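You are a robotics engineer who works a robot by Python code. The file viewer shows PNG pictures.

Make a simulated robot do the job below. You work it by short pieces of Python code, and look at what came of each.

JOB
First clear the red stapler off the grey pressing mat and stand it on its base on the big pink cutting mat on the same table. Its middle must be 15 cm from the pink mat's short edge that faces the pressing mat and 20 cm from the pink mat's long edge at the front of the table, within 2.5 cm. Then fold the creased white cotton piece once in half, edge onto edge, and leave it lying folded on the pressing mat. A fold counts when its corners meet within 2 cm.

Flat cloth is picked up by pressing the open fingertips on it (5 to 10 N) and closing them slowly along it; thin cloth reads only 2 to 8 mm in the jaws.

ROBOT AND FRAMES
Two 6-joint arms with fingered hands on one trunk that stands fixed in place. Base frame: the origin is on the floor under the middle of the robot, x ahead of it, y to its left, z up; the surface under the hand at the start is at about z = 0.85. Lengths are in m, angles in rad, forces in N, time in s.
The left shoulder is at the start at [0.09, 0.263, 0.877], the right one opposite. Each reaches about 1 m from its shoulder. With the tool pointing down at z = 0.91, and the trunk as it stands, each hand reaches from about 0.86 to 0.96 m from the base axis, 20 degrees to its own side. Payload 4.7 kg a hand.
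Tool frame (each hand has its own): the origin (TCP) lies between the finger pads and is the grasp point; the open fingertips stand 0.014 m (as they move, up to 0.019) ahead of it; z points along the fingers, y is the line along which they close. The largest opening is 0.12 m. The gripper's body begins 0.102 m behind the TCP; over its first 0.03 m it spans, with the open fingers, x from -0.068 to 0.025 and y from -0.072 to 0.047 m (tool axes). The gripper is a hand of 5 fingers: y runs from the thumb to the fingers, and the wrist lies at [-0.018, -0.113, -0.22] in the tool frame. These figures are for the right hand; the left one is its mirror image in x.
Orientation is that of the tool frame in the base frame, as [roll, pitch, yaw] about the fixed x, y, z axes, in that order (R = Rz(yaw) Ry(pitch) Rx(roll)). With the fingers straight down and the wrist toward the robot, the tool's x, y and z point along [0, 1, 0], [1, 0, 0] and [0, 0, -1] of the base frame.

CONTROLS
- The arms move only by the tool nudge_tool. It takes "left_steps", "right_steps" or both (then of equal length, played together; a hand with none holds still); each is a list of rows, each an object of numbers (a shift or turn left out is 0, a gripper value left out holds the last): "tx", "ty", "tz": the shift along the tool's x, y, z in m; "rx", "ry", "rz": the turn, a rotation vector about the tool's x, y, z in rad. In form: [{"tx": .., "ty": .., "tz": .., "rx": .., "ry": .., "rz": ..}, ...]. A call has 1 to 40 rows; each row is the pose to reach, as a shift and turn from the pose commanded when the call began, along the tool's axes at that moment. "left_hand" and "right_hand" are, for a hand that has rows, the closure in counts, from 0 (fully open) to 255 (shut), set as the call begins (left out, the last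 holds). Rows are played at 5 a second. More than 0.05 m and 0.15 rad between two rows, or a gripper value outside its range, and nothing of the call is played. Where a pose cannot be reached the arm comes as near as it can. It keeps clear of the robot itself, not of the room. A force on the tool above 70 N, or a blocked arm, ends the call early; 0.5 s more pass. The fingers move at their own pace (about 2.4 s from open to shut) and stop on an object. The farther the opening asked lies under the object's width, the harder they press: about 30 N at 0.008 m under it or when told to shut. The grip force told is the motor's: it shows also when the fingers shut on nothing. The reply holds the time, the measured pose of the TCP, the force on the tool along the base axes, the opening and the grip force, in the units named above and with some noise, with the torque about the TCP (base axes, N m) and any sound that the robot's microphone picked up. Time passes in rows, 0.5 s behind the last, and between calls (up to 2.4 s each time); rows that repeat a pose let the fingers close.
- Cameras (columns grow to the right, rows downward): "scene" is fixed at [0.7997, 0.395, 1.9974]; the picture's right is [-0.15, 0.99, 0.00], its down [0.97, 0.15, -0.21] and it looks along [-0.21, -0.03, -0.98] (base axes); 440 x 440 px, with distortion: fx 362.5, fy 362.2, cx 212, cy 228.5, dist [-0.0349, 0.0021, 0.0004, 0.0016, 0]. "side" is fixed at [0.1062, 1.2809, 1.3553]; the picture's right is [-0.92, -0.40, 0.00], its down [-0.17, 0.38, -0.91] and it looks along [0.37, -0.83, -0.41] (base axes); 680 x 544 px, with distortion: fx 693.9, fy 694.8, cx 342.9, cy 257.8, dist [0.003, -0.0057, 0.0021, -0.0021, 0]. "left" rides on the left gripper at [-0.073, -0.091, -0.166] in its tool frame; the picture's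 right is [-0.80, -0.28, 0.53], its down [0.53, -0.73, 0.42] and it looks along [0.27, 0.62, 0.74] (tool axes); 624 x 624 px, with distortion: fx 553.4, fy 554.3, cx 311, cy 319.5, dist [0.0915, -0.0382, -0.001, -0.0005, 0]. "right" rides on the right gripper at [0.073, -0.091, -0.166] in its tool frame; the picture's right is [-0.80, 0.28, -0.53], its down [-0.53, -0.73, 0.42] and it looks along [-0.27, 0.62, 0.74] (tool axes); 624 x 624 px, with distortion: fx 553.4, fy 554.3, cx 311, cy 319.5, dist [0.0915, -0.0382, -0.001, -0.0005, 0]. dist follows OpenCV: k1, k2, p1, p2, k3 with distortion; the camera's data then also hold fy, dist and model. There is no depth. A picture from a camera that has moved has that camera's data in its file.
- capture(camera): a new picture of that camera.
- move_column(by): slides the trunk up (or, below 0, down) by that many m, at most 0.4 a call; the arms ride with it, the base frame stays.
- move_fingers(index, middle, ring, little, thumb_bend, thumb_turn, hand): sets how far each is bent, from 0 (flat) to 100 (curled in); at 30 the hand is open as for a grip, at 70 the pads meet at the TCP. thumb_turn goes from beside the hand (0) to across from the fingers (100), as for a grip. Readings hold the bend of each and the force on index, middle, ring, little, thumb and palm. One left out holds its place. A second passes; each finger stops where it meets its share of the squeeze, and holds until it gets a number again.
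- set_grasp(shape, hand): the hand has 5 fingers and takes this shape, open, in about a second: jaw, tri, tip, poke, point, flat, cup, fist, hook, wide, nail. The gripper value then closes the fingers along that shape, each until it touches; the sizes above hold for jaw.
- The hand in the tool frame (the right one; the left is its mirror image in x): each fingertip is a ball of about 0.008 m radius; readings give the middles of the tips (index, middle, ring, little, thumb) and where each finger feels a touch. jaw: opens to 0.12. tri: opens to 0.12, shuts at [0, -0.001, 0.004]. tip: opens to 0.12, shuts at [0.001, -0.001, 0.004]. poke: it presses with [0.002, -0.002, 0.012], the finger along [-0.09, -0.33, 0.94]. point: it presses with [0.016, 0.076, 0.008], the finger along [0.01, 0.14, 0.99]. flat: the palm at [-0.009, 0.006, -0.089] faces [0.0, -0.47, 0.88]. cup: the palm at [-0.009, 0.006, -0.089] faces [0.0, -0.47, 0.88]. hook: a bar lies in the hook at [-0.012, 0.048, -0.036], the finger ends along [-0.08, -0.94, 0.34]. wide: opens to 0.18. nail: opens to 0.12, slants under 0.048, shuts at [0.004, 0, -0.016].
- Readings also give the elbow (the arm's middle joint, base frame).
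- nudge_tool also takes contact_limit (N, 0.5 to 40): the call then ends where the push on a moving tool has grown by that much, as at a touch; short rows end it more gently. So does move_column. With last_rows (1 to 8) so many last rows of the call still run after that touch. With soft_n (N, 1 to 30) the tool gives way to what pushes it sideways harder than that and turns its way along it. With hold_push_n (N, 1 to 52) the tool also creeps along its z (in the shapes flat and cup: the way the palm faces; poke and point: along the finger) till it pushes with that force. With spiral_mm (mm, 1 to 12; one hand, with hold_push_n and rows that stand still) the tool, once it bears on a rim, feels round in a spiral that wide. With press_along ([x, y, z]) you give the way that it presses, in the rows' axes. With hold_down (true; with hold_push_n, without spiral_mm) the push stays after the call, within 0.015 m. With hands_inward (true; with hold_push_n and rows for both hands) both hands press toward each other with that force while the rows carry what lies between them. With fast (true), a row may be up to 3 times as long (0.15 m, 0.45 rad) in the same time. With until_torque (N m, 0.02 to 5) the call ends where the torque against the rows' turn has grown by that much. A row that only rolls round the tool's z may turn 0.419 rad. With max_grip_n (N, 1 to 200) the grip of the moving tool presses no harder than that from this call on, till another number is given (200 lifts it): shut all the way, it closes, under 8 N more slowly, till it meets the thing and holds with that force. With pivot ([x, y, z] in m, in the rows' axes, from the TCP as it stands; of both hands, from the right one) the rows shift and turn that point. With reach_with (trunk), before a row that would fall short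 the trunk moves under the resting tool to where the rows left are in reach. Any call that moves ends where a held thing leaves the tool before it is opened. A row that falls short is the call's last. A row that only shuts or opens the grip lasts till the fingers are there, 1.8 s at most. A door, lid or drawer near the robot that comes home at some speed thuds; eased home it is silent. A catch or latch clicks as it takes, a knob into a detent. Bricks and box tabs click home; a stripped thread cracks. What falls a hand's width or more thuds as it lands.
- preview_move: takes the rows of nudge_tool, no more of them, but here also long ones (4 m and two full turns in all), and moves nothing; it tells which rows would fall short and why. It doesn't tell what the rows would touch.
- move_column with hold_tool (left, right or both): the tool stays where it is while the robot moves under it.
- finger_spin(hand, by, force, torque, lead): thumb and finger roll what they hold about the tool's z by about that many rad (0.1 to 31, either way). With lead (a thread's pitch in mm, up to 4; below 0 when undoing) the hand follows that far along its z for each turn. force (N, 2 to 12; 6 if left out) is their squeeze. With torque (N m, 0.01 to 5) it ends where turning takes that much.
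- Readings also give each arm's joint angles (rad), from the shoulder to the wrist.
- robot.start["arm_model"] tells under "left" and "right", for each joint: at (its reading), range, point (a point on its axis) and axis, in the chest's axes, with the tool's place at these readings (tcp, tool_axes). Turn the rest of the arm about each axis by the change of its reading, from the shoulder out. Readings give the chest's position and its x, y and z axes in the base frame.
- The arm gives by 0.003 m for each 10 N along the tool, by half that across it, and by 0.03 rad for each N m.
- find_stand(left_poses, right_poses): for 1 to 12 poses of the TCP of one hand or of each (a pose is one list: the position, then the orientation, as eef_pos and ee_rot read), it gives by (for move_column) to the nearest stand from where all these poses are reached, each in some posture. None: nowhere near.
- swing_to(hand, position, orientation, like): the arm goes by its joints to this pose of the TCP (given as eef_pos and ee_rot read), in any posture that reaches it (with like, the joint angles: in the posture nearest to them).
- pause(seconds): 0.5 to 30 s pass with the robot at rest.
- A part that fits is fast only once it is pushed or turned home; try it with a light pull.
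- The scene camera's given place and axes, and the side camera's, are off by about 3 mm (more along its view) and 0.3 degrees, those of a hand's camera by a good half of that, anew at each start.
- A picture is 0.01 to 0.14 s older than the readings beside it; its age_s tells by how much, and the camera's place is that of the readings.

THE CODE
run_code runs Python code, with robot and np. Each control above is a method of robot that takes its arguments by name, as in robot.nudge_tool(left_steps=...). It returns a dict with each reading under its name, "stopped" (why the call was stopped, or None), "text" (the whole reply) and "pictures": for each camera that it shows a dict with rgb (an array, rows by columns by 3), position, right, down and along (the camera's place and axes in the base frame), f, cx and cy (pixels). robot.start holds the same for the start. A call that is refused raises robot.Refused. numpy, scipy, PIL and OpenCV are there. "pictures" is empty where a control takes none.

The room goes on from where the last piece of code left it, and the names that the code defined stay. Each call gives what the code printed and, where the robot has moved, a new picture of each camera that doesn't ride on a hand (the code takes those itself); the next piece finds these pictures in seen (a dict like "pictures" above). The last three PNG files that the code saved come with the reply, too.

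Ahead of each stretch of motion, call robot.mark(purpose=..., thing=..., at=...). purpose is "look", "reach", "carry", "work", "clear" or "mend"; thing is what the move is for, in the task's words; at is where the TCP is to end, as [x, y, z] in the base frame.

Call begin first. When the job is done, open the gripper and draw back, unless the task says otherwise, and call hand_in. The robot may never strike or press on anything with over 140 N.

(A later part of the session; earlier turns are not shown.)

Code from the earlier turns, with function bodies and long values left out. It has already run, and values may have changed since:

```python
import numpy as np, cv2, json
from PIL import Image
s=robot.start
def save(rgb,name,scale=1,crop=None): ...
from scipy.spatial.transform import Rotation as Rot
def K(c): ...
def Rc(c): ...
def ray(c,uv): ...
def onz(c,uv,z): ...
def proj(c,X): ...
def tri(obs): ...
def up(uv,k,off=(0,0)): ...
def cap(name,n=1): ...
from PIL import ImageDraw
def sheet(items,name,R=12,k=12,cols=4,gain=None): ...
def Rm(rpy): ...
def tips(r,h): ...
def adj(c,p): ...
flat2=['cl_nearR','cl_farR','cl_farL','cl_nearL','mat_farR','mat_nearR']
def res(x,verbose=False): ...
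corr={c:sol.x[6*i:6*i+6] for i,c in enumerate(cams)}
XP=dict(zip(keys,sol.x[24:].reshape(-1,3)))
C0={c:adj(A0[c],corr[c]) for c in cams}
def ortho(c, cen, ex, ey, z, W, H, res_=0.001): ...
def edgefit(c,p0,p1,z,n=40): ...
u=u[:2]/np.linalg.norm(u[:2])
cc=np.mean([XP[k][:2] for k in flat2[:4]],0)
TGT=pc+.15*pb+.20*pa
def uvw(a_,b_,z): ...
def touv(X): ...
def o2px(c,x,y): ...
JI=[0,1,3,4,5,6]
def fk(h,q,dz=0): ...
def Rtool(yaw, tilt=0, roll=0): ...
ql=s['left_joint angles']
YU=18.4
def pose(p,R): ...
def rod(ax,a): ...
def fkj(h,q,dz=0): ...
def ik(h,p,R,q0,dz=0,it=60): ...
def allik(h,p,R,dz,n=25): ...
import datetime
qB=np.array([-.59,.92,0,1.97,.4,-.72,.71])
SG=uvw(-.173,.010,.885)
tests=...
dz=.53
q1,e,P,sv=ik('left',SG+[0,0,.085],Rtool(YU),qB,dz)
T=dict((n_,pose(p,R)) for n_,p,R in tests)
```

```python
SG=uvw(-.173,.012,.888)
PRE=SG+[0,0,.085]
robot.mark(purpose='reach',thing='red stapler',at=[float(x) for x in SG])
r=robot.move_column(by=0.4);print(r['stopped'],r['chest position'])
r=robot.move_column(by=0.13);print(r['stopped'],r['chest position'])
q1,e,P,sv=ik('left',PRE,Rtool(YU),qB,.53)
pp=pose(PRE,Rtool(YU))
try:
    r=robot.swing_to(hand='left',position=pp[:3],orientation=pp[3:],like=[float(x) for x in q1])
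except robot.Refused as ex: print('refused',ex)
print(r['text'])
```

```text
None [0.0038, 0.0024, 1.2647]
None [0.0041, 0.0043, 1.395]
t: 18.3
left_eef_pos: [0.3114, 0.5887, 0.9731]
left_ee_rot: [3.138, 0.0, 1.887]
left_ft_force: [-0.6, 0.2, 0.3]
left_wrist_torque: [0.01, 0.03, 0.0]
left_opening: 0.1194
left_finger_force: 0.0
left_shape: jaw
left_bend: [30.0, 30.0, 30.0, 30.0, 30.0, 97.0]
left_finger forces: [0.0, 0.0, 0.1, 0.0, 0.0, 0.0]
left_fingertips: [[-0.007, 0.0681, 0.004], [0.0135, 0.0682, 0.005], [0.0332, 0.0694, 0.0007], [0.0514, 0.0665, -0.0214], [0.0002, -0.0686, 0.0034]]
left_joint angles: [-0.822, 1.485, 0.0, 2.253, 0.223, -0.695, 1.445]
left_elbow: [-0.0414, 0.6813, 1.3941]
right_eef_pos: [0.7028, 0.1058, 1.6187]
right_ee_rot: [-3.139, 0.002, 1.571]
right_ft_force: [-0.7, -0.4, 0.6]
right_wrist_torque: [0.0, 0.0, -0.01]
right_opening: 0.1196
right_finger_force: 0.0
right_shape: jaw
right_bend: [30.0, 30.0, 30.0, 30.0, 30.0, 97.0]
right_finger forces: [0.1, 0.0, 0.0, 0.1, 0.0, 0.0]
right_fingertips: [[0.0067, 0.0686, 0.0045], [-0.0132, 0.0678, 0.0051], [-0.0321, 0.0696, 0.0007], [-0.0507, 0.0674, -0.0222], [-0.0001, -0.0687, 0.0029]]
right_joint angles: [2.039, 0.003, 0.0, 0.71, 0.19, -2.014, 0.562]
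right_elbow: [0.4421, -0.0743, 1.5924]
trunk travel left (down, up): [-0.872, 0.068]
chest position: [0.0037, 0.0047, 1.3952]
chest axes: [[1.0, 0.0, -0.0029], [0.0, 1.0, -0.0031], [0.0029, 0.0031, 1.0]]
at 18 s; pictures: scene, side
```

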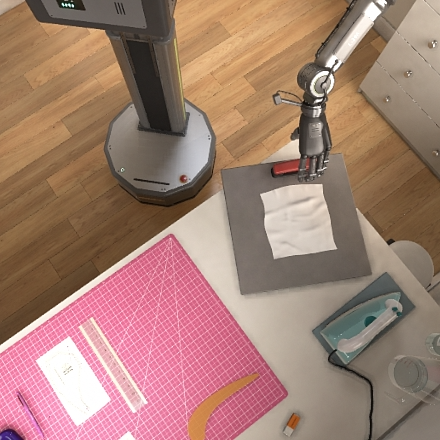

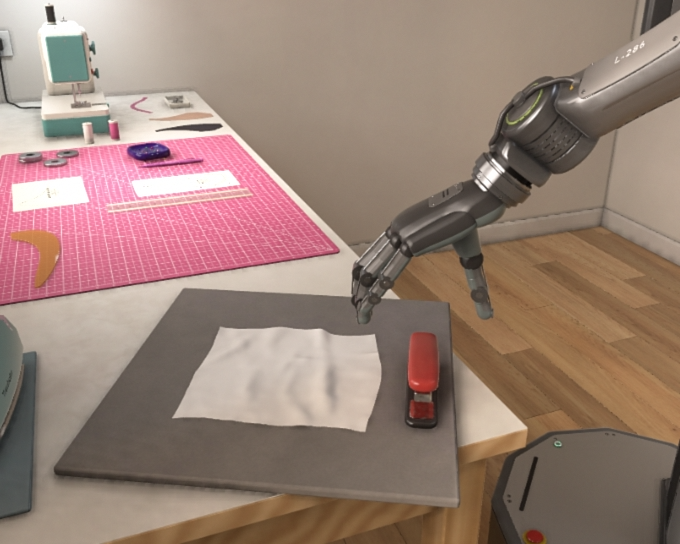

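```python
def capc(name,n=3):
    c=cap(name,n)
    if name in('scene','side'): return adj(c,corr[name])
    return c
L1=capc('left');S1=capc('side')
def overlay(c,name,pts3=(),scale=2,crop=None,lines=()):
    im=Image.fromarray(np.clip(c['rgb'],0,255).astype(np.uint8))
    x0=y0=0
    if crop: im=im.crop(crop);x0,y0=crop[:2]
    im=im.resize((int(im.width*scale),int(im.height*scale)),Image.BICUBIC);d=ImageDraw.Draw(im)
    f=lambda X:[((p[0]-x0+.5)*scale-.5,(p[1]-y0+.5)*scale-.5) for p in proj(c,X)]
    if len(pts3):
        for x,y in f(pts3): d.ellipse([x-3,y-3,x+3,y+3],outline=(0,255,0))
    for Ln in lines: d.line(f(Ln),fill=(0,255,255))
    im.save(name)
box=[uvw(-.173+a_,b_,.861) for a_,b_ in((-.018,-.057),(.018,-.057),(.018,.093),(-.018,.093),(-.018,-.057))]
pts3=list(tips(r,'left'))+[XP[k] for k in flat2]
overlay(L1,'a.png',pts3,2,lines=[box])
overlay(S1,'b.png',pts3,4,(300,200,560,460),lines=[box])
```

```text
at 18 s; pictures: a.png, b.png
```

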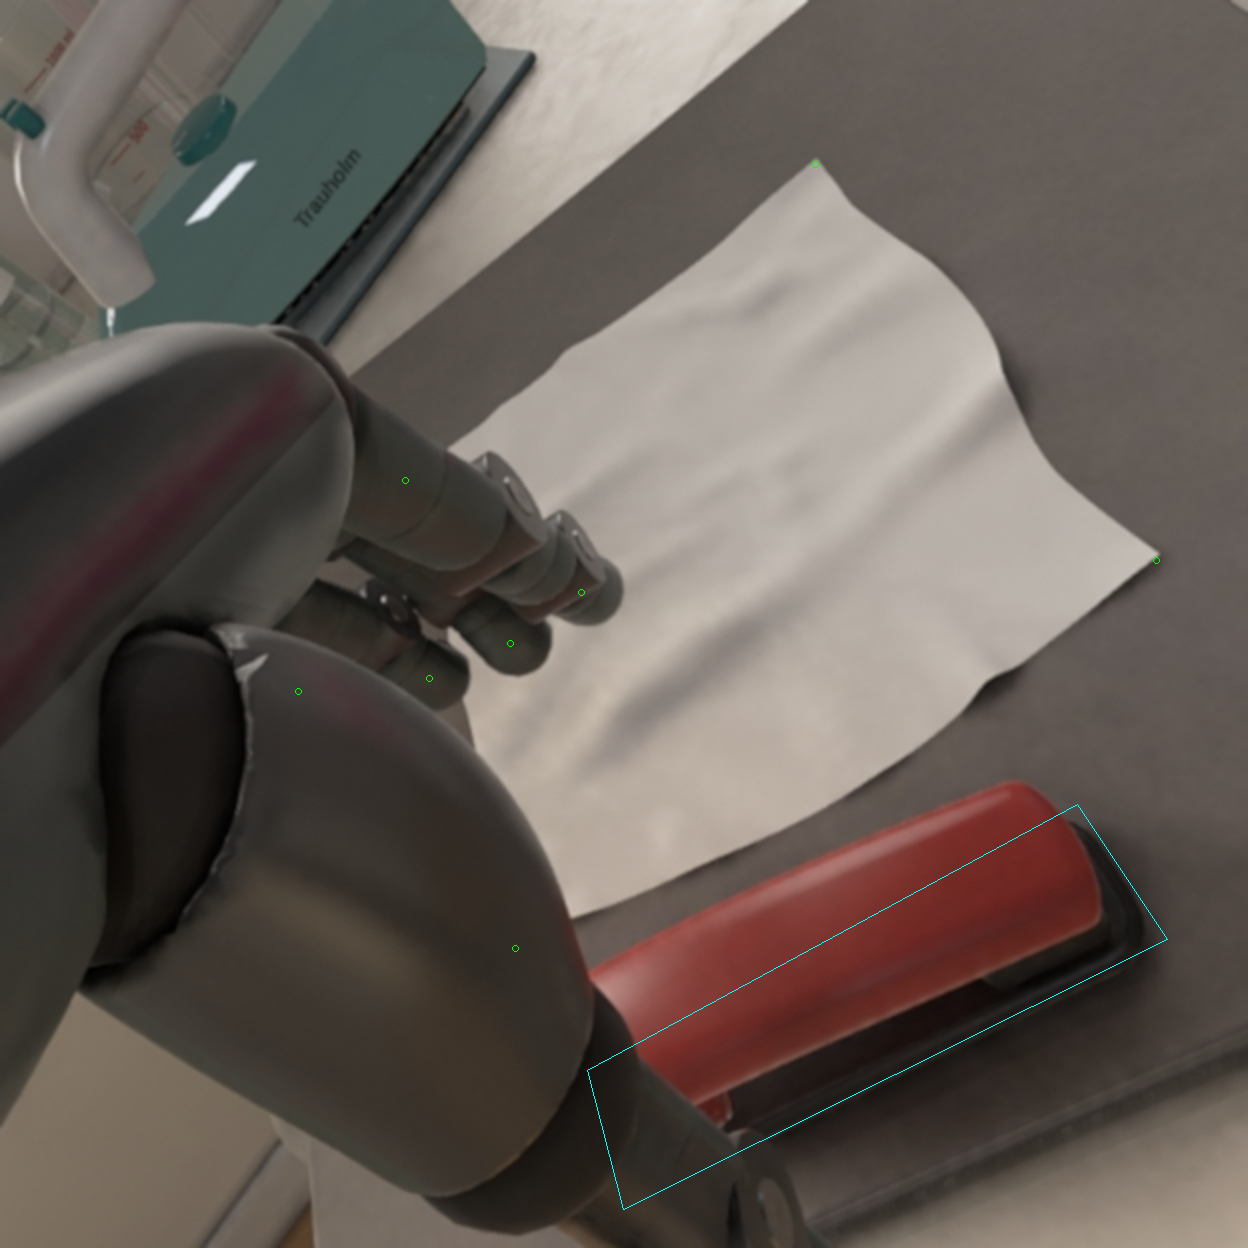

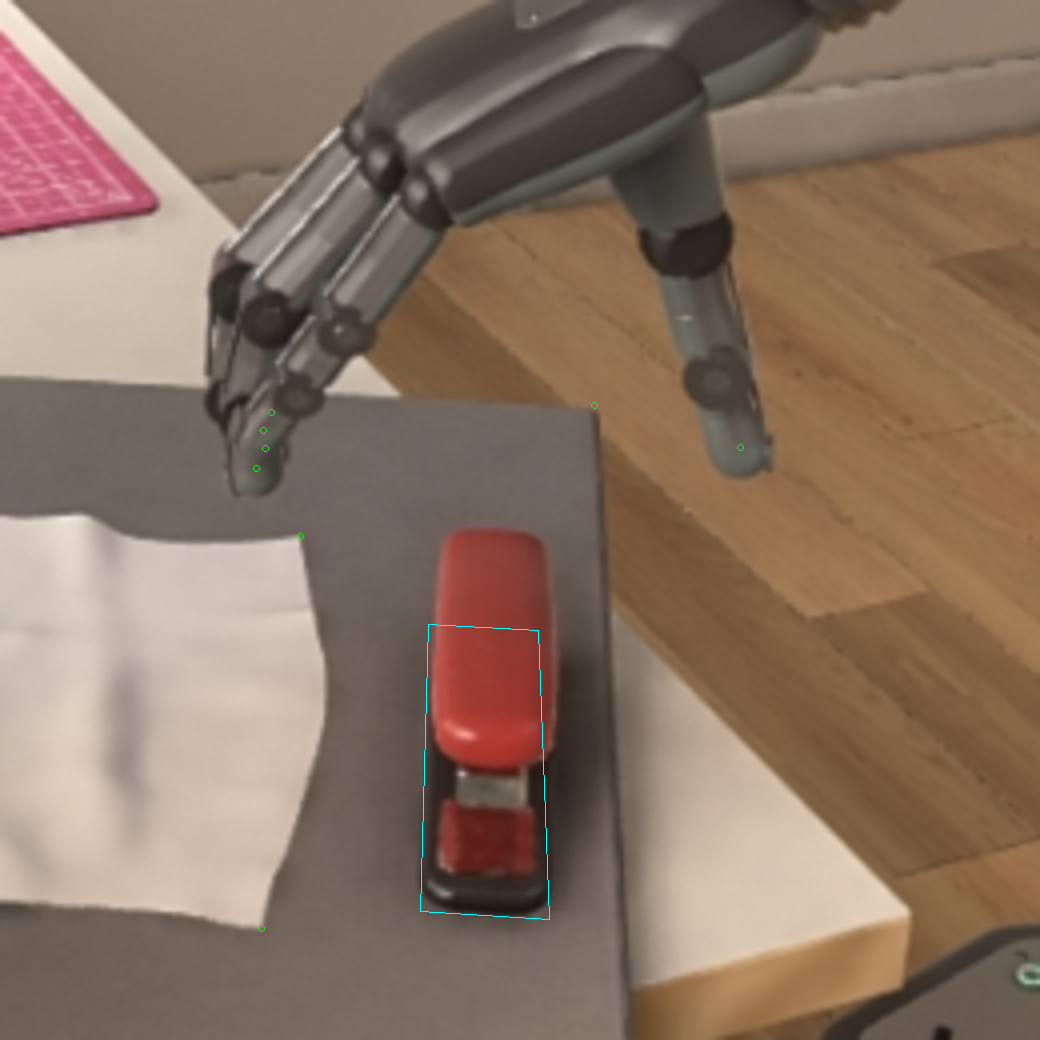

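```python
def onu(c,uv_,uu):
    o,d=ray(c,uv_);t=(uu-(o[:2]-cc)@u)/(d[:2]@u);return touv(o+t*d)
for p in((700,1098),(850,1035),(1090,922),(830,985)): print(onu(L1,up(p,2),-.191))
from scipy.spatial.transform import Slerp
from scipy.interpolate import CubicSpline, PchipInterpolator
CMD=[PRE.copy(),Rtool(YU)]
def mkrows(poses,base=None):
    p0,R0=base or CMD;rows=[]
    for p,R in poses:
        t=R0.T@(np.array(p)-p0);w=Rot.from_matrix(R0.T@R).as_rotvec()
        rows.append(dict(zip(('tx','ty','tz','rx','ry','rz'),map(float,np.r_[t,w]))))
    return rows
def path(way,n,base=None,ease=True):
    # way: list of (p,R); smooth curve from the commanded pose, n rows
    b=base or CMD;W=[tuple(b)]+list(way);Pp=np.array([w[0] for w in W]);Rr=Rot.from_matrix([w[1] for w in W])
    d=np.linalg.norm(np.diff(Pp,axis=0),axis=1)+.1*(Rr[1:]*Rr[:-1].inv()).magnitude()+1e-6
    sK=np.r_[0,np.cumsum(d)]/d.sum();f=PchipInterpolator(sK,Pp);g=Slerp(sK/sK[-1],Rr)
    t=np.arange(1,n+1)/n
    if ease: t=.35*t+.65*(1-np.cos(np.pi*t))/2
    t=np.clip(t,0,1);return [(f(x),g(x).as_matrix()) for x in t]
def show(r):
    print('t',r['t'],'stop',r['stopped']);print(' pos',r['left_eef_pos'],'uv',touv(r['left_eef_pos']),'rot',r['left_ee_rot'],'cmd',CMD[0])
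    print(' F',r['left_ft_force'],'T',r['left_wrist_torque'],'open',r['left_opening'],'grip',r['left_finger_force'],r['left_finger forces'])
    print(' tips',r['left_fingertips'],'q',r['left_joint angles'],'chest',r['chest position'][2])
    for ln in r['text'].split('\n'):
        if not ln.startswith(('t:','right_','left_eef','left_ee_','left_ft','left_wr','left_op','left_fing','left_sh','left_j','left_el','trunk','chest')): print('  >',ln)
def go(poses,**kw):
    global CMD,r
    r=robot.nudge_tool(left_steps=mkrows(poses),**kw)
    if r['stopped'] or 'hold_push_n' in kw: CMD=[np.array(r['left_eef_pos']),poses[-1][1] if not r['stopped'] else Rm(r['left_ee_rot'])]
    else: CMD=[np.array(poses[-1][0]),poses[-1][1]]
    show(r);return r
def prev(poses):
    print(robot.preview_move(left_steps=mkrows(poses))['text'])
RS=Rtool(YU)
SG=uvw(-.173,.012,.893)
off=SG[:2]-uvw(-.173,.018,0)[:2]
PL=np.r_[TGT+off,SG[2]-.008]
down=path([(SG,RS)],7)
carry=path([(SG+[.004,-.002,.045],RS),(SG+[.06,-.04,.075],RS),(PL+[-.08,.05,.085],RS),(PL+[-.005,.003,.04],RS),(PL+[0,0,.012],RS)],24,base=[SG,RS])
prev(down+carry+[(PL,RS)])
```

```text
[-0.191   0.0417  0.9082]
[-0.191   0.0077  0.8995]
[-0.191  -0.0468  0.8948]
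[-0.191  -0.0015  0.9306]
every row is in reach
left fingertips at the last pose, as now bent (base frame): [[0.895, 0.278, 0.881], [0.889, 0.297, 0.88], [0.883, 0.317, 0.885], [0.876, 0.333, 0.907], [0.763, 0.242, 0.882]]
at 18 s; pictures: scene, side
```

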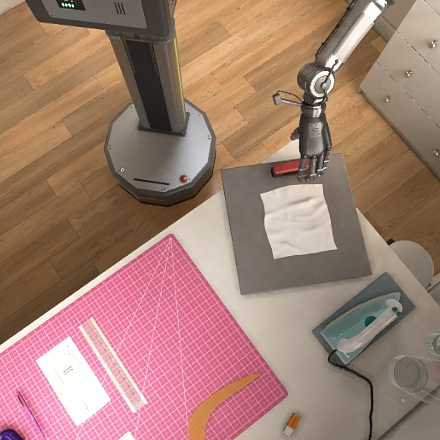

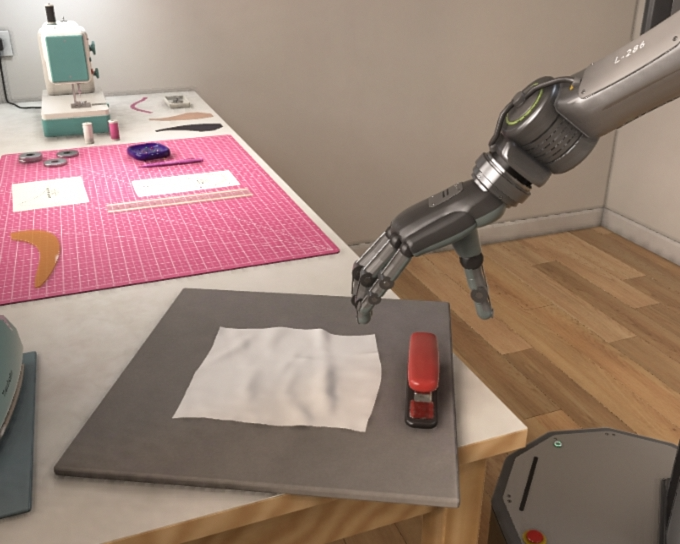

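```python
SG=uvw(-.1725,.012,.896)
go(path([(SG,RS)],7),left_hand=105)
go([(SG,RS)],left_hand=255,max_grip_n=20)
S2=capc('side');L2=capc('left')
overlay(S2,'b.png',list(tips(r,'left')),4,(300,240,560,460))
overlay(L2,'a.png',list(tips(r,'left')),1.5)
```

```text
t 20.2 stop None
 pos [0.3123, 0.5886, 0.8972] uv [-0.1724  0.0107  0.8972] rot [-3.14, 0.003, 1.893] cmd [0.3118 0.5898 0.896 ]
 F [-1.1, 0.7, -0.5] T [-0.02, -0.01, -0.02] open 0.0699 grip 0.0 [0.0, 0.0, 0.0, 0.1, 0.0, 0.0]
 tips [[-0.0068, 0.0419, 0.0047], [0.0126, 0.0446, 0.0049], [0.0329, 0.044, 0.0005], [0.05, 0.0477, -0.015], [0.0004, -0.0452, 0.0038]] q [-0.656, 1.103, 0.0, 2.117, 0.375, -0.757, 0.944] chest 1.394
  > left_bend: [47.0, 46.0, 46.0, 47.0, 47.0, 99.0]
  > left joints allow a turn about the tool's z of: [0.349, -1.396]
t 22.6 stop None
 pos [0.3119, 0.5887, 0.8968] uv [-0.1727  0.011   0.8968] rot [3.142, 0.0, 1.892] cmd [0.3118 0.5898 0.896 ]
 F [0.4, 0.0, 0.9] T [0.05, -0.05, -0.01] open 0.0197 grip 19.6 [10.8, 4.0, 2.8, 0.0, 15.8, 0.0]
 tips [[-0.0071, 0.0173, 0.0053], [0.0129, 0.0152, 0.0037], [0.0324, 0.0153, 0.0008], [0.051, 0.0227, -0.0152], [-0.0016, -0.02, 0.0033]] q [-0.656, 1.103, 0.0, 2.117, 0.374, -0.757, 0.942] chest 1.394
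  > left_mean force: [0.33, -0.06, -0.02]
  > left_bend: [64.0, 66.0, 66.0, 62.0, 62.0, 100.0]
  > left_touch: [[-0.0075, 0.0172, -0.0053], [0.0131, 0.0078, 0.0044], [0.0326, 0.011, -0.0034], -, [-0.0003, -0.0184, -0.008]]
  > left joints allow a turn about the tool's z of: [0.349, -1.396]
at 23 s; pictures: scene, side, b.png, a.png
```

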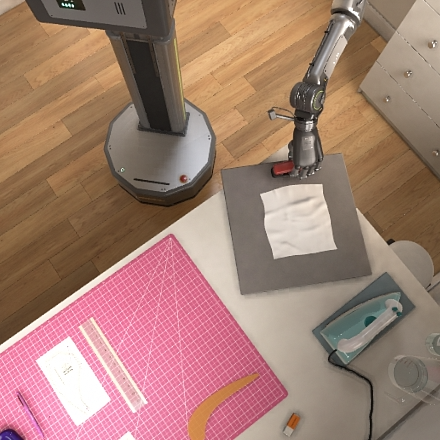

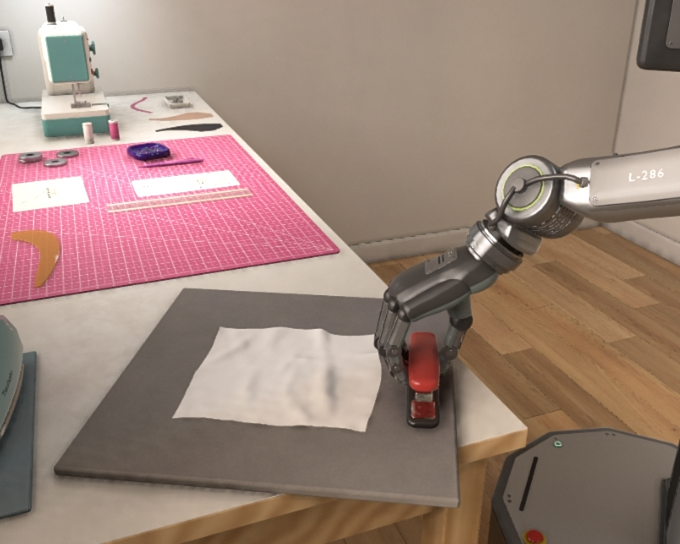

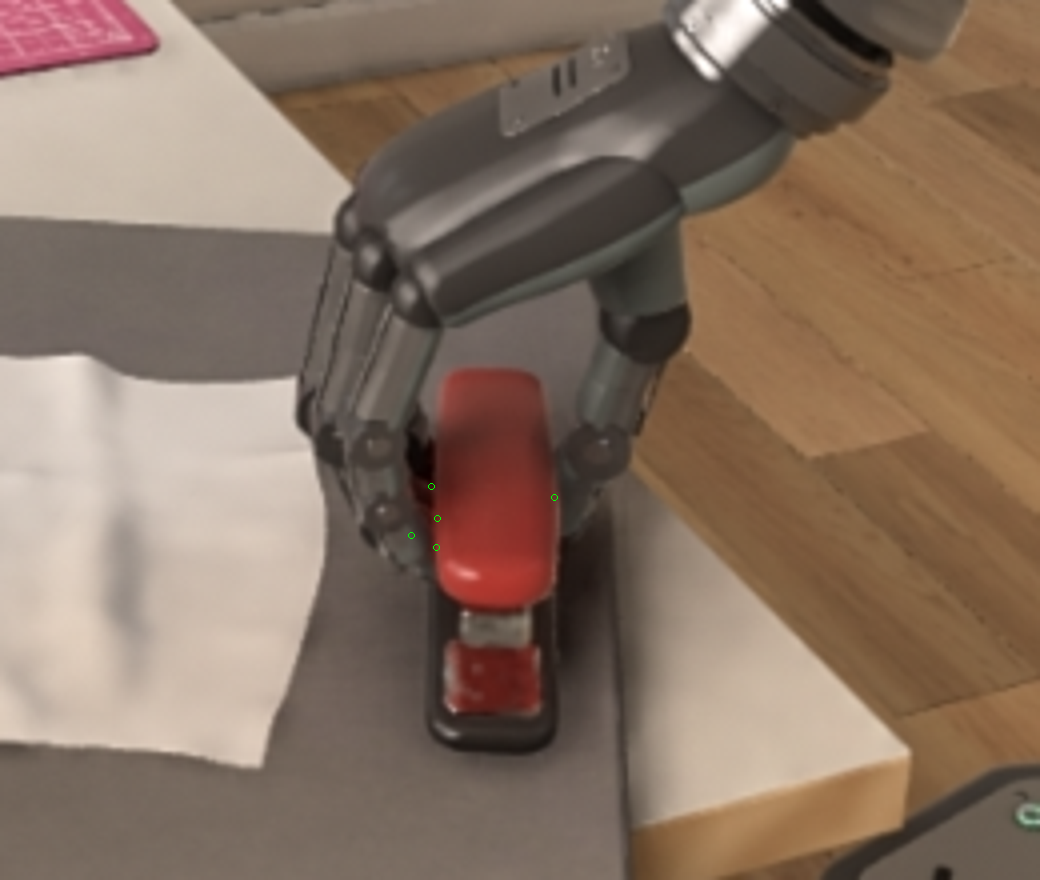

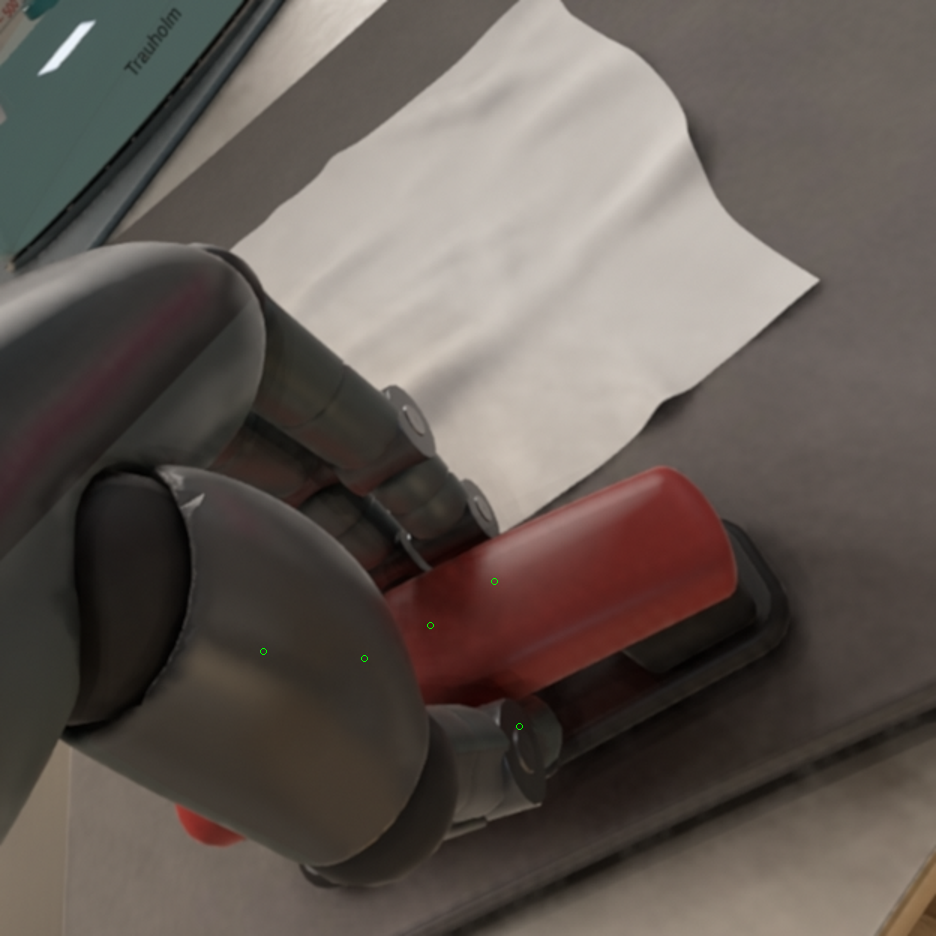

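```python
off=SG[:2]-uvw(-.1735,.018,0)[:2]
PL=np.r_[TGT+off,SG[2]-.008]
robot.mark(purpose='carry',thing='red stapler',at=[float(x) for x in PL])
go(path([(SG+[.001,0,.025],RS),(SG+[.012,-.008,.05],RS)],6))
S2=capc('side');L3=capc('left')
overlay(S2,'b.png',list(tips(r,'left')),4,(300,200,560,460))
overlay(L3,'a.png',list(tips(r,'left')),1.5)
```

```text
t 24.3 stop None
 pos [0.323, 0.5817, 0.9468] uv [-0.1644  0.0008  0.9468] rot [-3.141, 0.002, 1.893] cmd [0.3238 0.5818 0.946 ]
 F [0.3, -0.5, -2.3] T [0.0, 0.01, -0.01] open 0.0195 grip 20.2 [12.4, 3.9, 2.4, 0.4, 18.0, 0.1]
 tips [[-0.0055, 0.0173, 0.0051], [0.0133, 0.0144, 0.0042], [0.0327, 0.0137, 0.0005], [0.0517, 0.0218, -0.0145], [-0.0001, -0.019, 0.0025]] q [-0.688, 1.283, 0.0, 2.222, 0.361, -0.792, 1.15] chest 1.394
  > left_bend: [64.0, 67.0, 67.0, 63.0, 62.0, 100.0]
  > left_touch: [[-0.0068, 0.0173, -0.005], [0.0135, 0.0073, 0.0031], [0.0336, 0.0122, -0.0064], [0.0499, 0.0155, -0.016], [-0.0008, -0.0157, -0.0065]]
  > left joints allow a turn about the tool's z of: [0.349, -1.222]
at 24 s; pictures: scene, side, b.png, a.png
```

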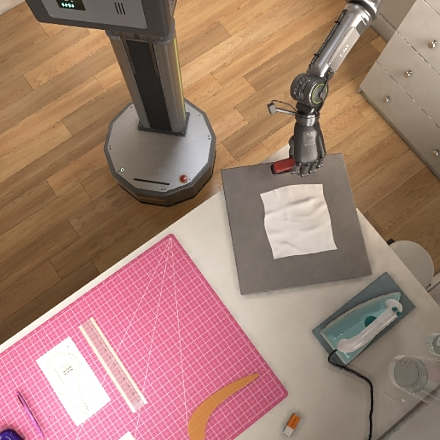

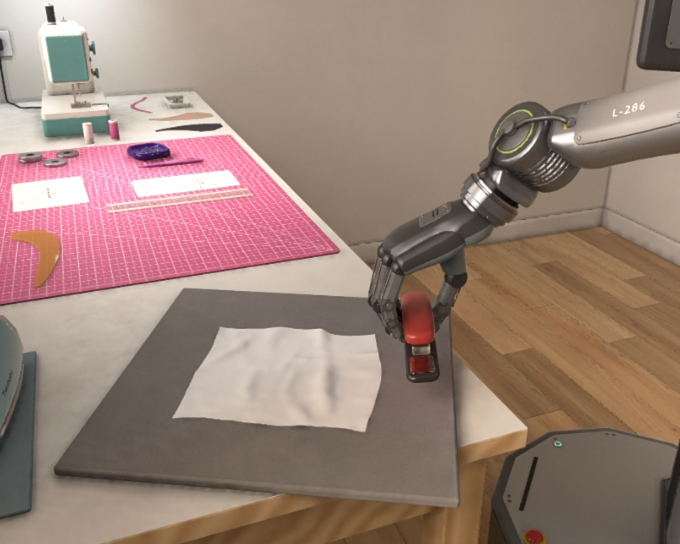

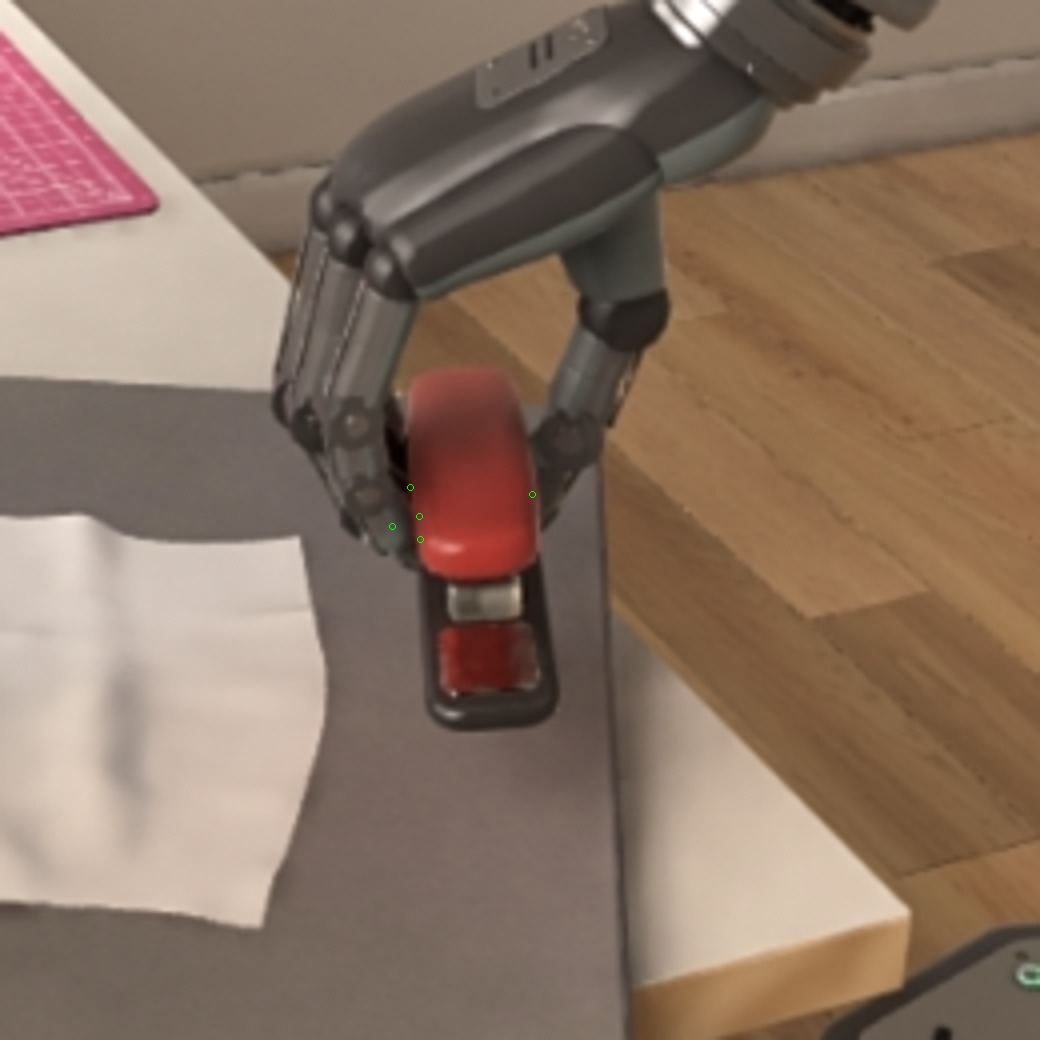

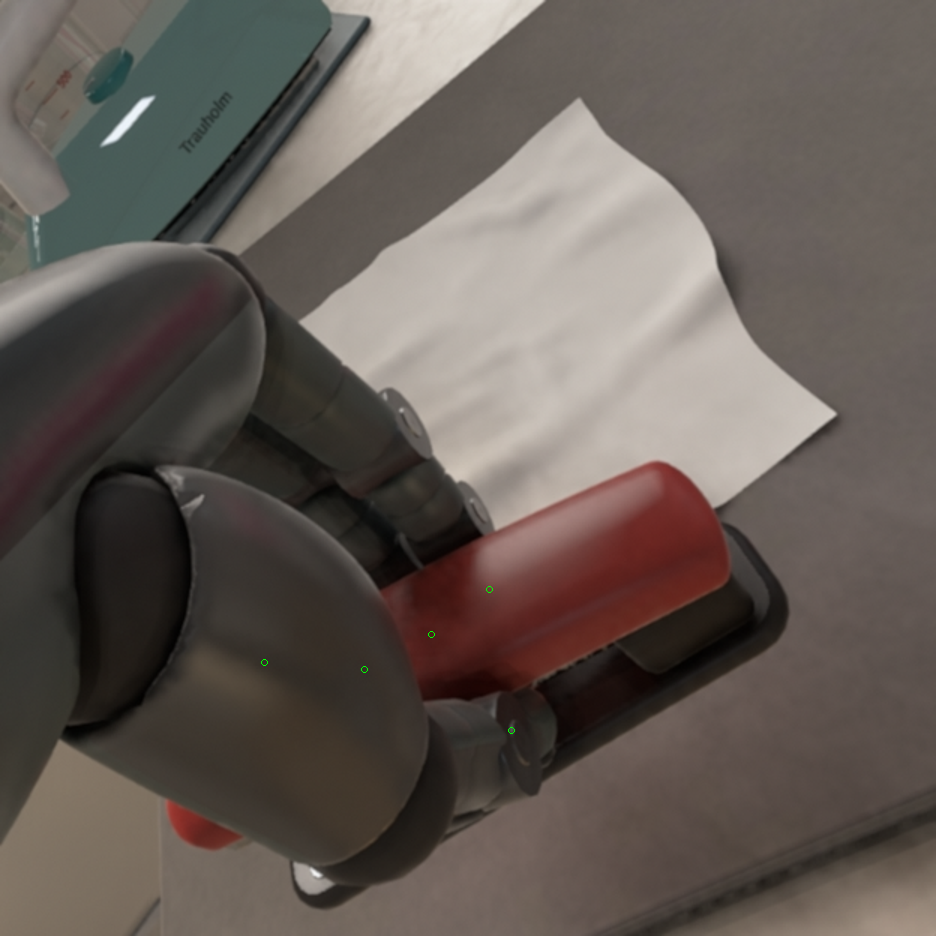

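```python
go(path([(np.array([.40,.535,.958]),RS),(PL+[-.09,.055,.065],RS),(PL+[-.012,.007,.038],RS),(PL+[0,0,.012],RS)],22))
go([(PL+[0,0,z],RS) for z in(.008,.005,.002,-.001,-.004,-.007)],contact_limit=4)
S2=capc('side');L3=capc('left')
overlay(S2,'b.png',[np.r_[TGT,.853]],5,(120,100,340,300))
overlay(L3,'a.png',[np.r_[TGT,.853]],1.5)
```

```text
t 27.6 stop stopped in row 15 (left hand): the held thing left the tool; the commanded pose is now the measured one
 pos [0.6553, 0.3717, 0.9562] uv [ 0.0849 -0.3032  0.9562] rot [-3.136, 0.004, 1.894] cmd [0.6553 0.3717 0.9562]
 F [0.0, -0.4, 1.6] T [-0.02, -0.05, 0.02] open 0.0002 grip 1.9 [0.0, 0.0, 0.0, 0.0, 0.1, 0.1]
 tips [[-0.0074, 0.0076, 0.0049], [0.0142, 0.0074, 0.0049], [0.0332, 0.0091, -0.0001], [0.05, 0.0158, -0.0148], [-0.0001, -0.0101, 0.0033]] q [0.344, 0.346, 0.0, 1.836, 0.099, -1.569, 0.447] chest 1.3944
  > left_bend: [70.0, 70.0, 70.0, 67.0, 69.0, 100.0]
  > left joints allow a turn about the tool's z of: [2.269, -1.047]
  > stopped in row 15 (left hand): the held thing left the tool; the commanded pose is now the measured one
Traceback (most recent call last):
  File "code18", line 3, in <module>
    go([(PL+[0,0,z],RS) for z in(.008,.005,.002,-.001,-.004,-.007)],contact_limit=4)
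    ~~^^^^^^^^^^^^^^^^^^^^^^^^^^^^^^^^^^^^^^^^^^^^^^^^^^^^^^^^^^^^^^^^^^^^^^^^^^^^^^
  File "code15", line 30, in go
    r=robot.nudge_tool(left_steps=mkrows(poses),**kw)
Refused: row 1 steps farther than a row can; nothing moved
at 28 s; pictures: scene, side
```

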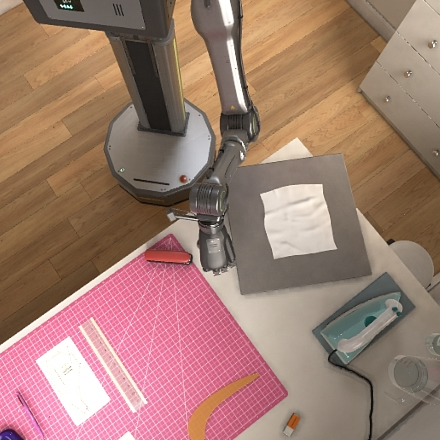

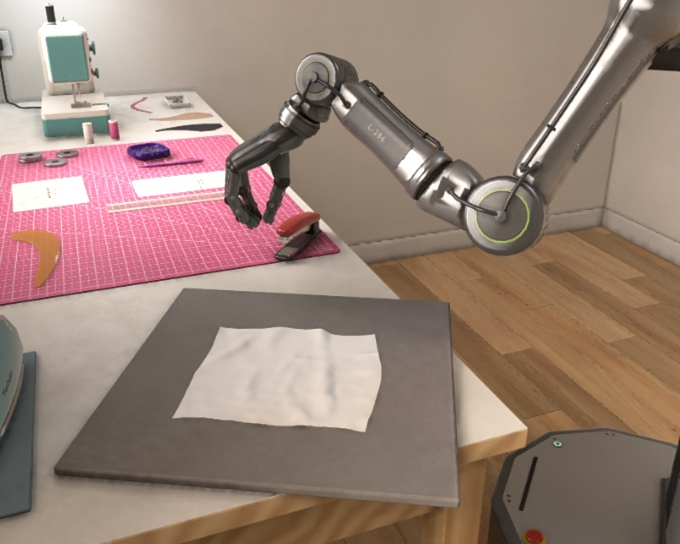

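```python
S3=capc('side',5);C3=capc('scene',5);L3=capc('left')
overlay(S3,'b.png',[],12,(255,190,345,275))
overlay(C3,'c.png',[],12,(130,225,210,290))
overlay(L3,'a.png',[np.r_[TGT,.853]],1.5)
print(L3['read']['text'])
```

```text
taken
at 28 s; pictures: b.png, c.png, a.png
```

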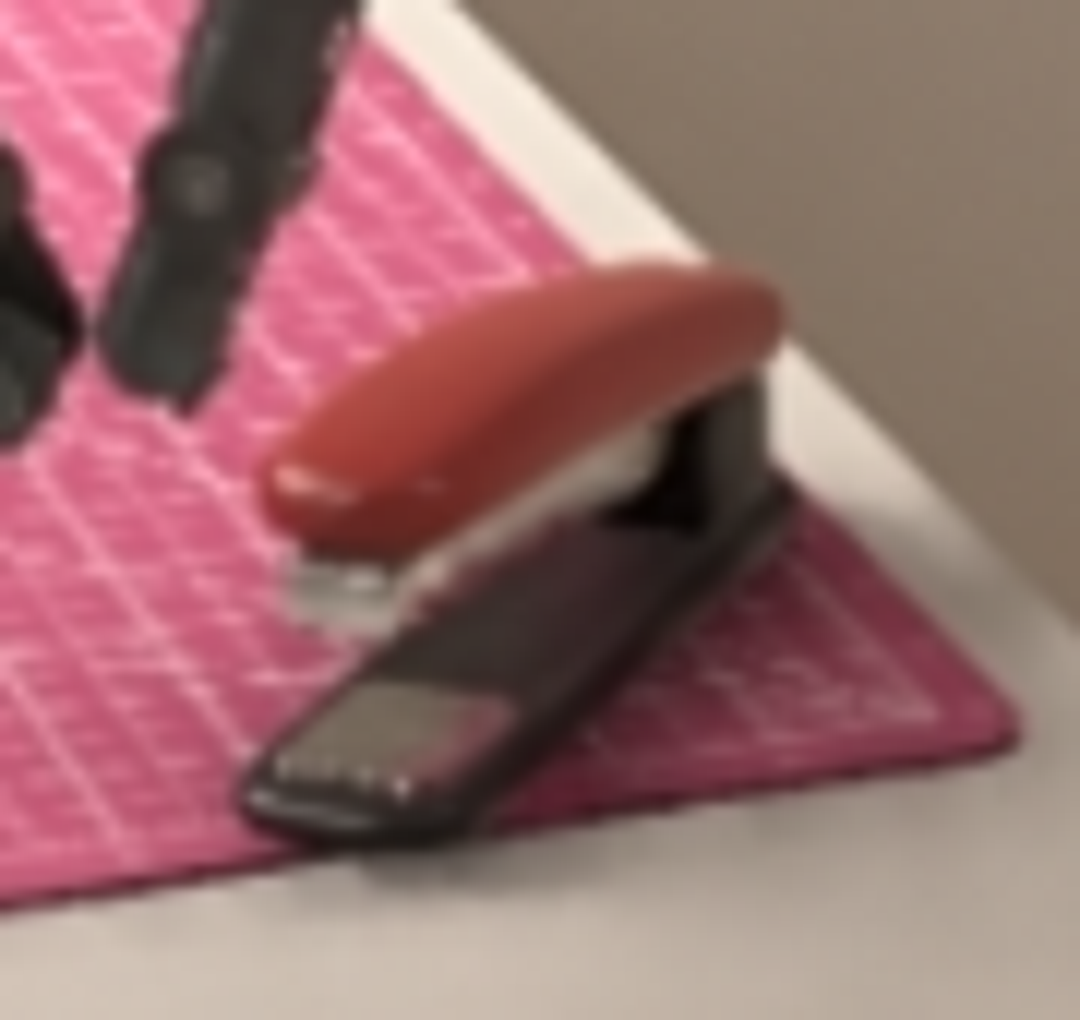

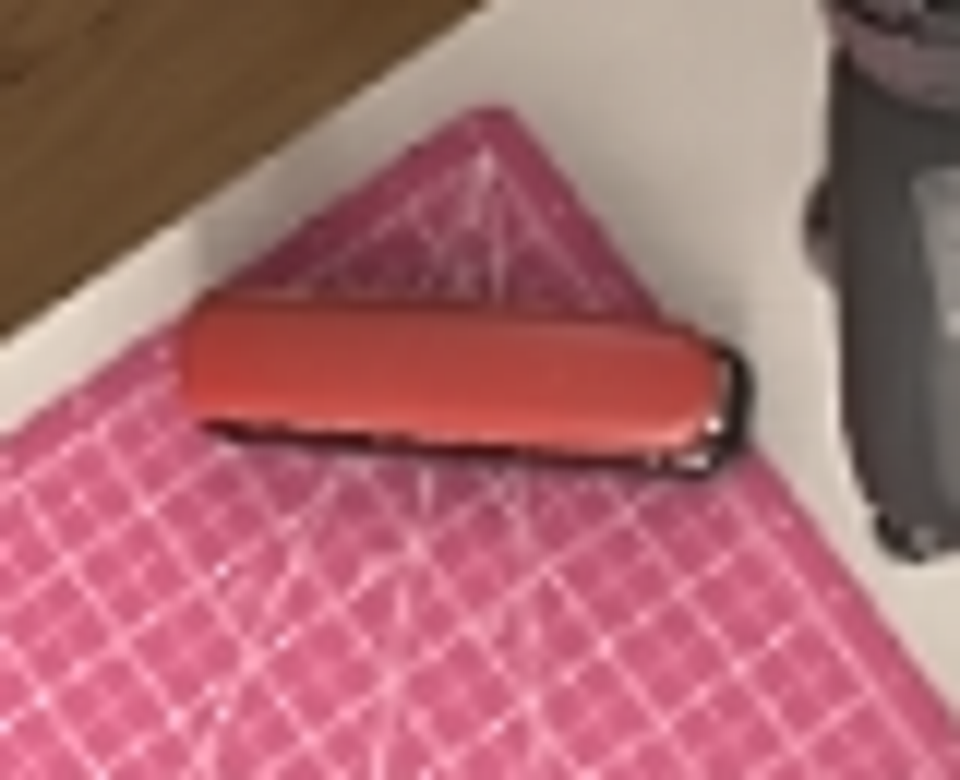

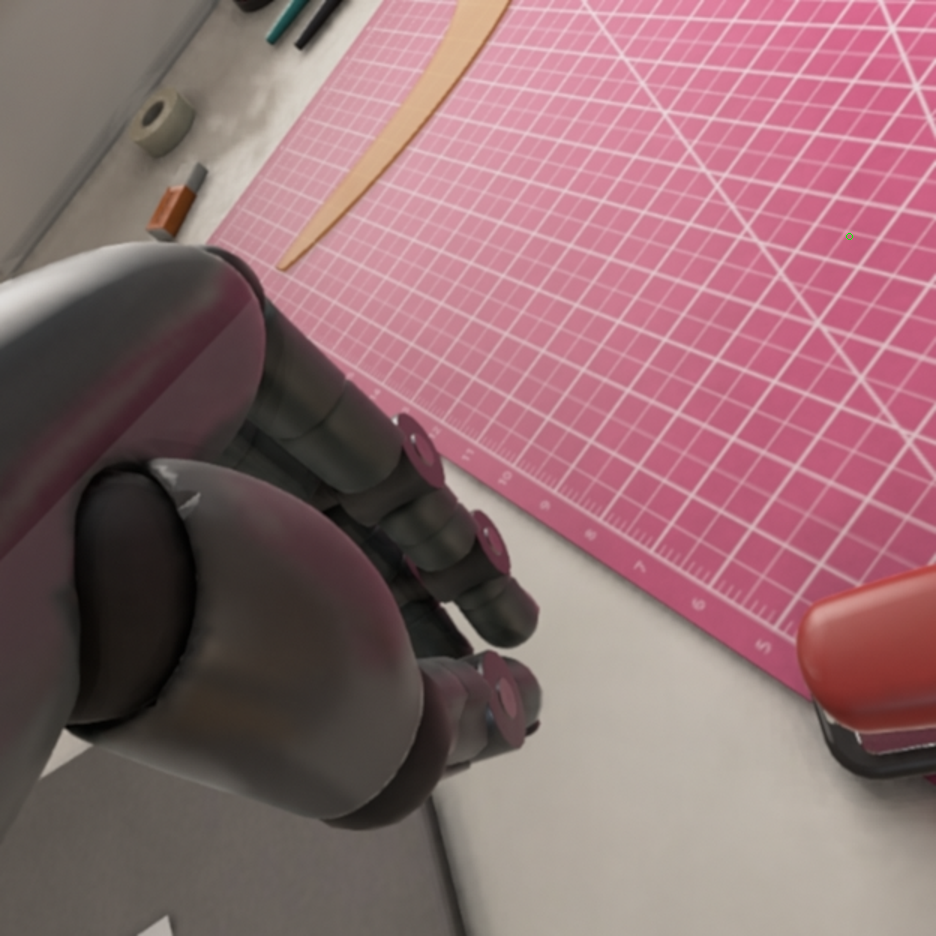

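```python
ex=np.array([0,1.]);ey=np.array([1.,0])
ims=[ortho(C3,(.65,.23),ex,ey,z,900,400,.00025) for z in(.859,.900)]+[ortho(S3,(.65,.23),ex,ey,.856,900,400,.00025)]
im=Image.fromarray(np.vstack(ims));d=ImageDraw.Draw(im)
for k in range(3):
    d.line([(440,200+400*k),(460,200+400*k)],fill=(0,255,0));d.line([(450,190+400*k),(450,210+400*k)],fill=(0,255,0))
im.save('a.png')
```

```text
at 28 s; pictures: a.png
```

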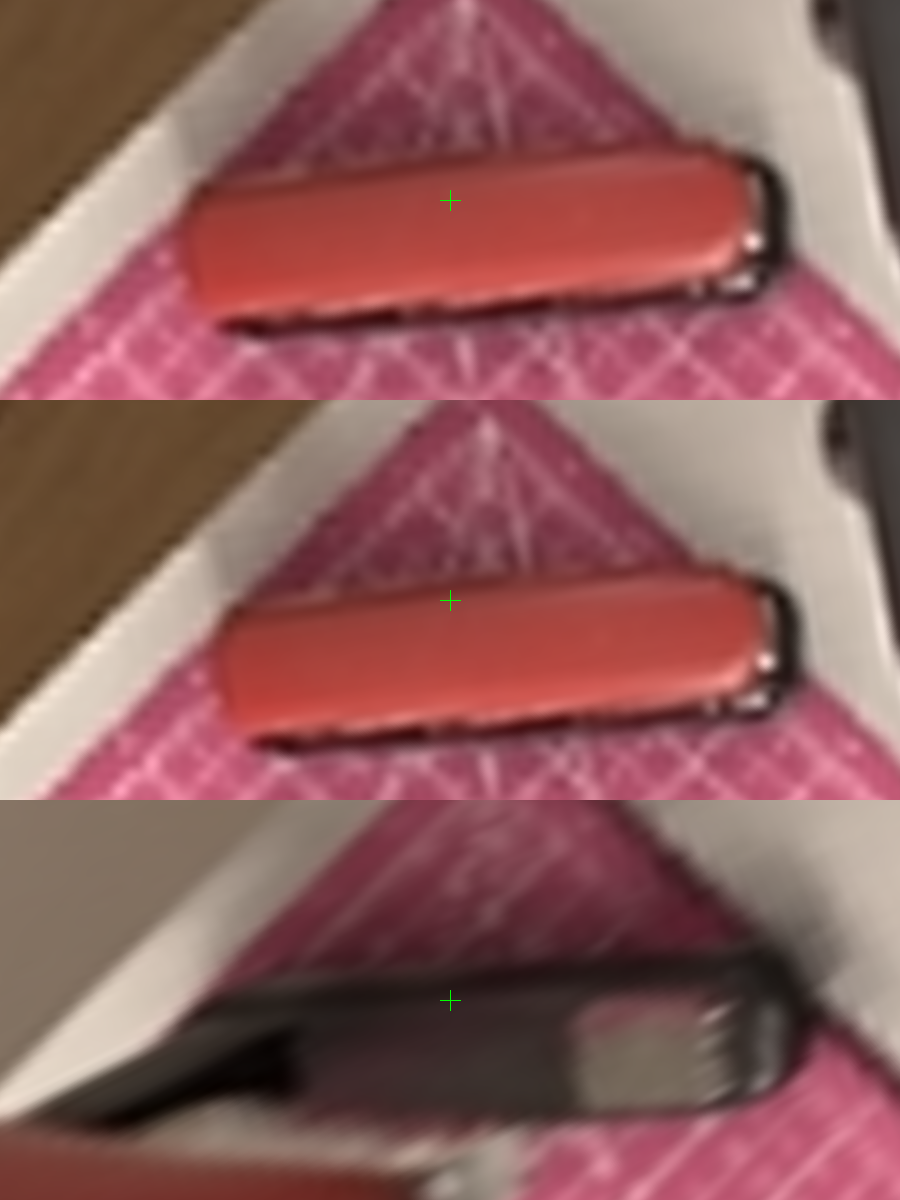

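```python
Y2=4.5;R2=Rtool(Y2);SC=np.array([.6622,.240]);ax2=R2[:2,0]
G2=np.r_[SC-.007*ax2,.8885]
robot.mark(purpose='mend',thing='red stapler',at=[float(x) for x in G2])
pth=path([(G2+[-.002,.04,.068],Rtool(7)),(G2+[0,.002,.045],R2),(G2,R2)],13)
prev(pth)
go(pth,left_hand=100)
S3=capc('side');L3=capc('left')
overlay(S3,'b.png',list(tips(r,'left')),10,(245,170,355,275))
overlay(L3,'a.png',list(tips(r,'left')),1.5)
```

```text
every row is in reach
left fingertips at the last pose, as now bent (base frame): [[0.671, 0.228, 0.883], [0.668, 0.248, 0.883], [0.668, 0.268, 0.888], [0.674, 0.285, 0.903], [0.652, 0.233, 0.885]]
t 30.8 stop None
 pos [0.661, 0.2335, 0.8885] uv [ 0.0467 -0.4361  0.8885] rot [-3.14, -0.002, 1.65] cmd [0.6627 0.233  0.8885]
 F [0.3, 0.2, -0.1] T [-0.01, 0.0, 0.01] open 0.0714 grip 0.0 [0.1, 0.0, 0.0, 0.0, 0.0, 0.0]
 tips [[-0.007, 0.0436, 0.0044], [0.0131, 0.0447, 0.0049], [0.0331, 0.0451, -0.0006], [0.0498, 0.0471, -0.014], [0.0, -0.0456, 0.003]] q [0.318, 0.035, 0.0, 1.719, -0.063, -1.382, 0.166] chest 1.3961
  > left_bend: [46.0, 46.0, 46.0, 46.0, 48.0, 100.0]
  > left joints allow a turn about the tool's z of: [2.793, -1.571]
at 31 s; pictures: scene, side, b.png, a.png
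```

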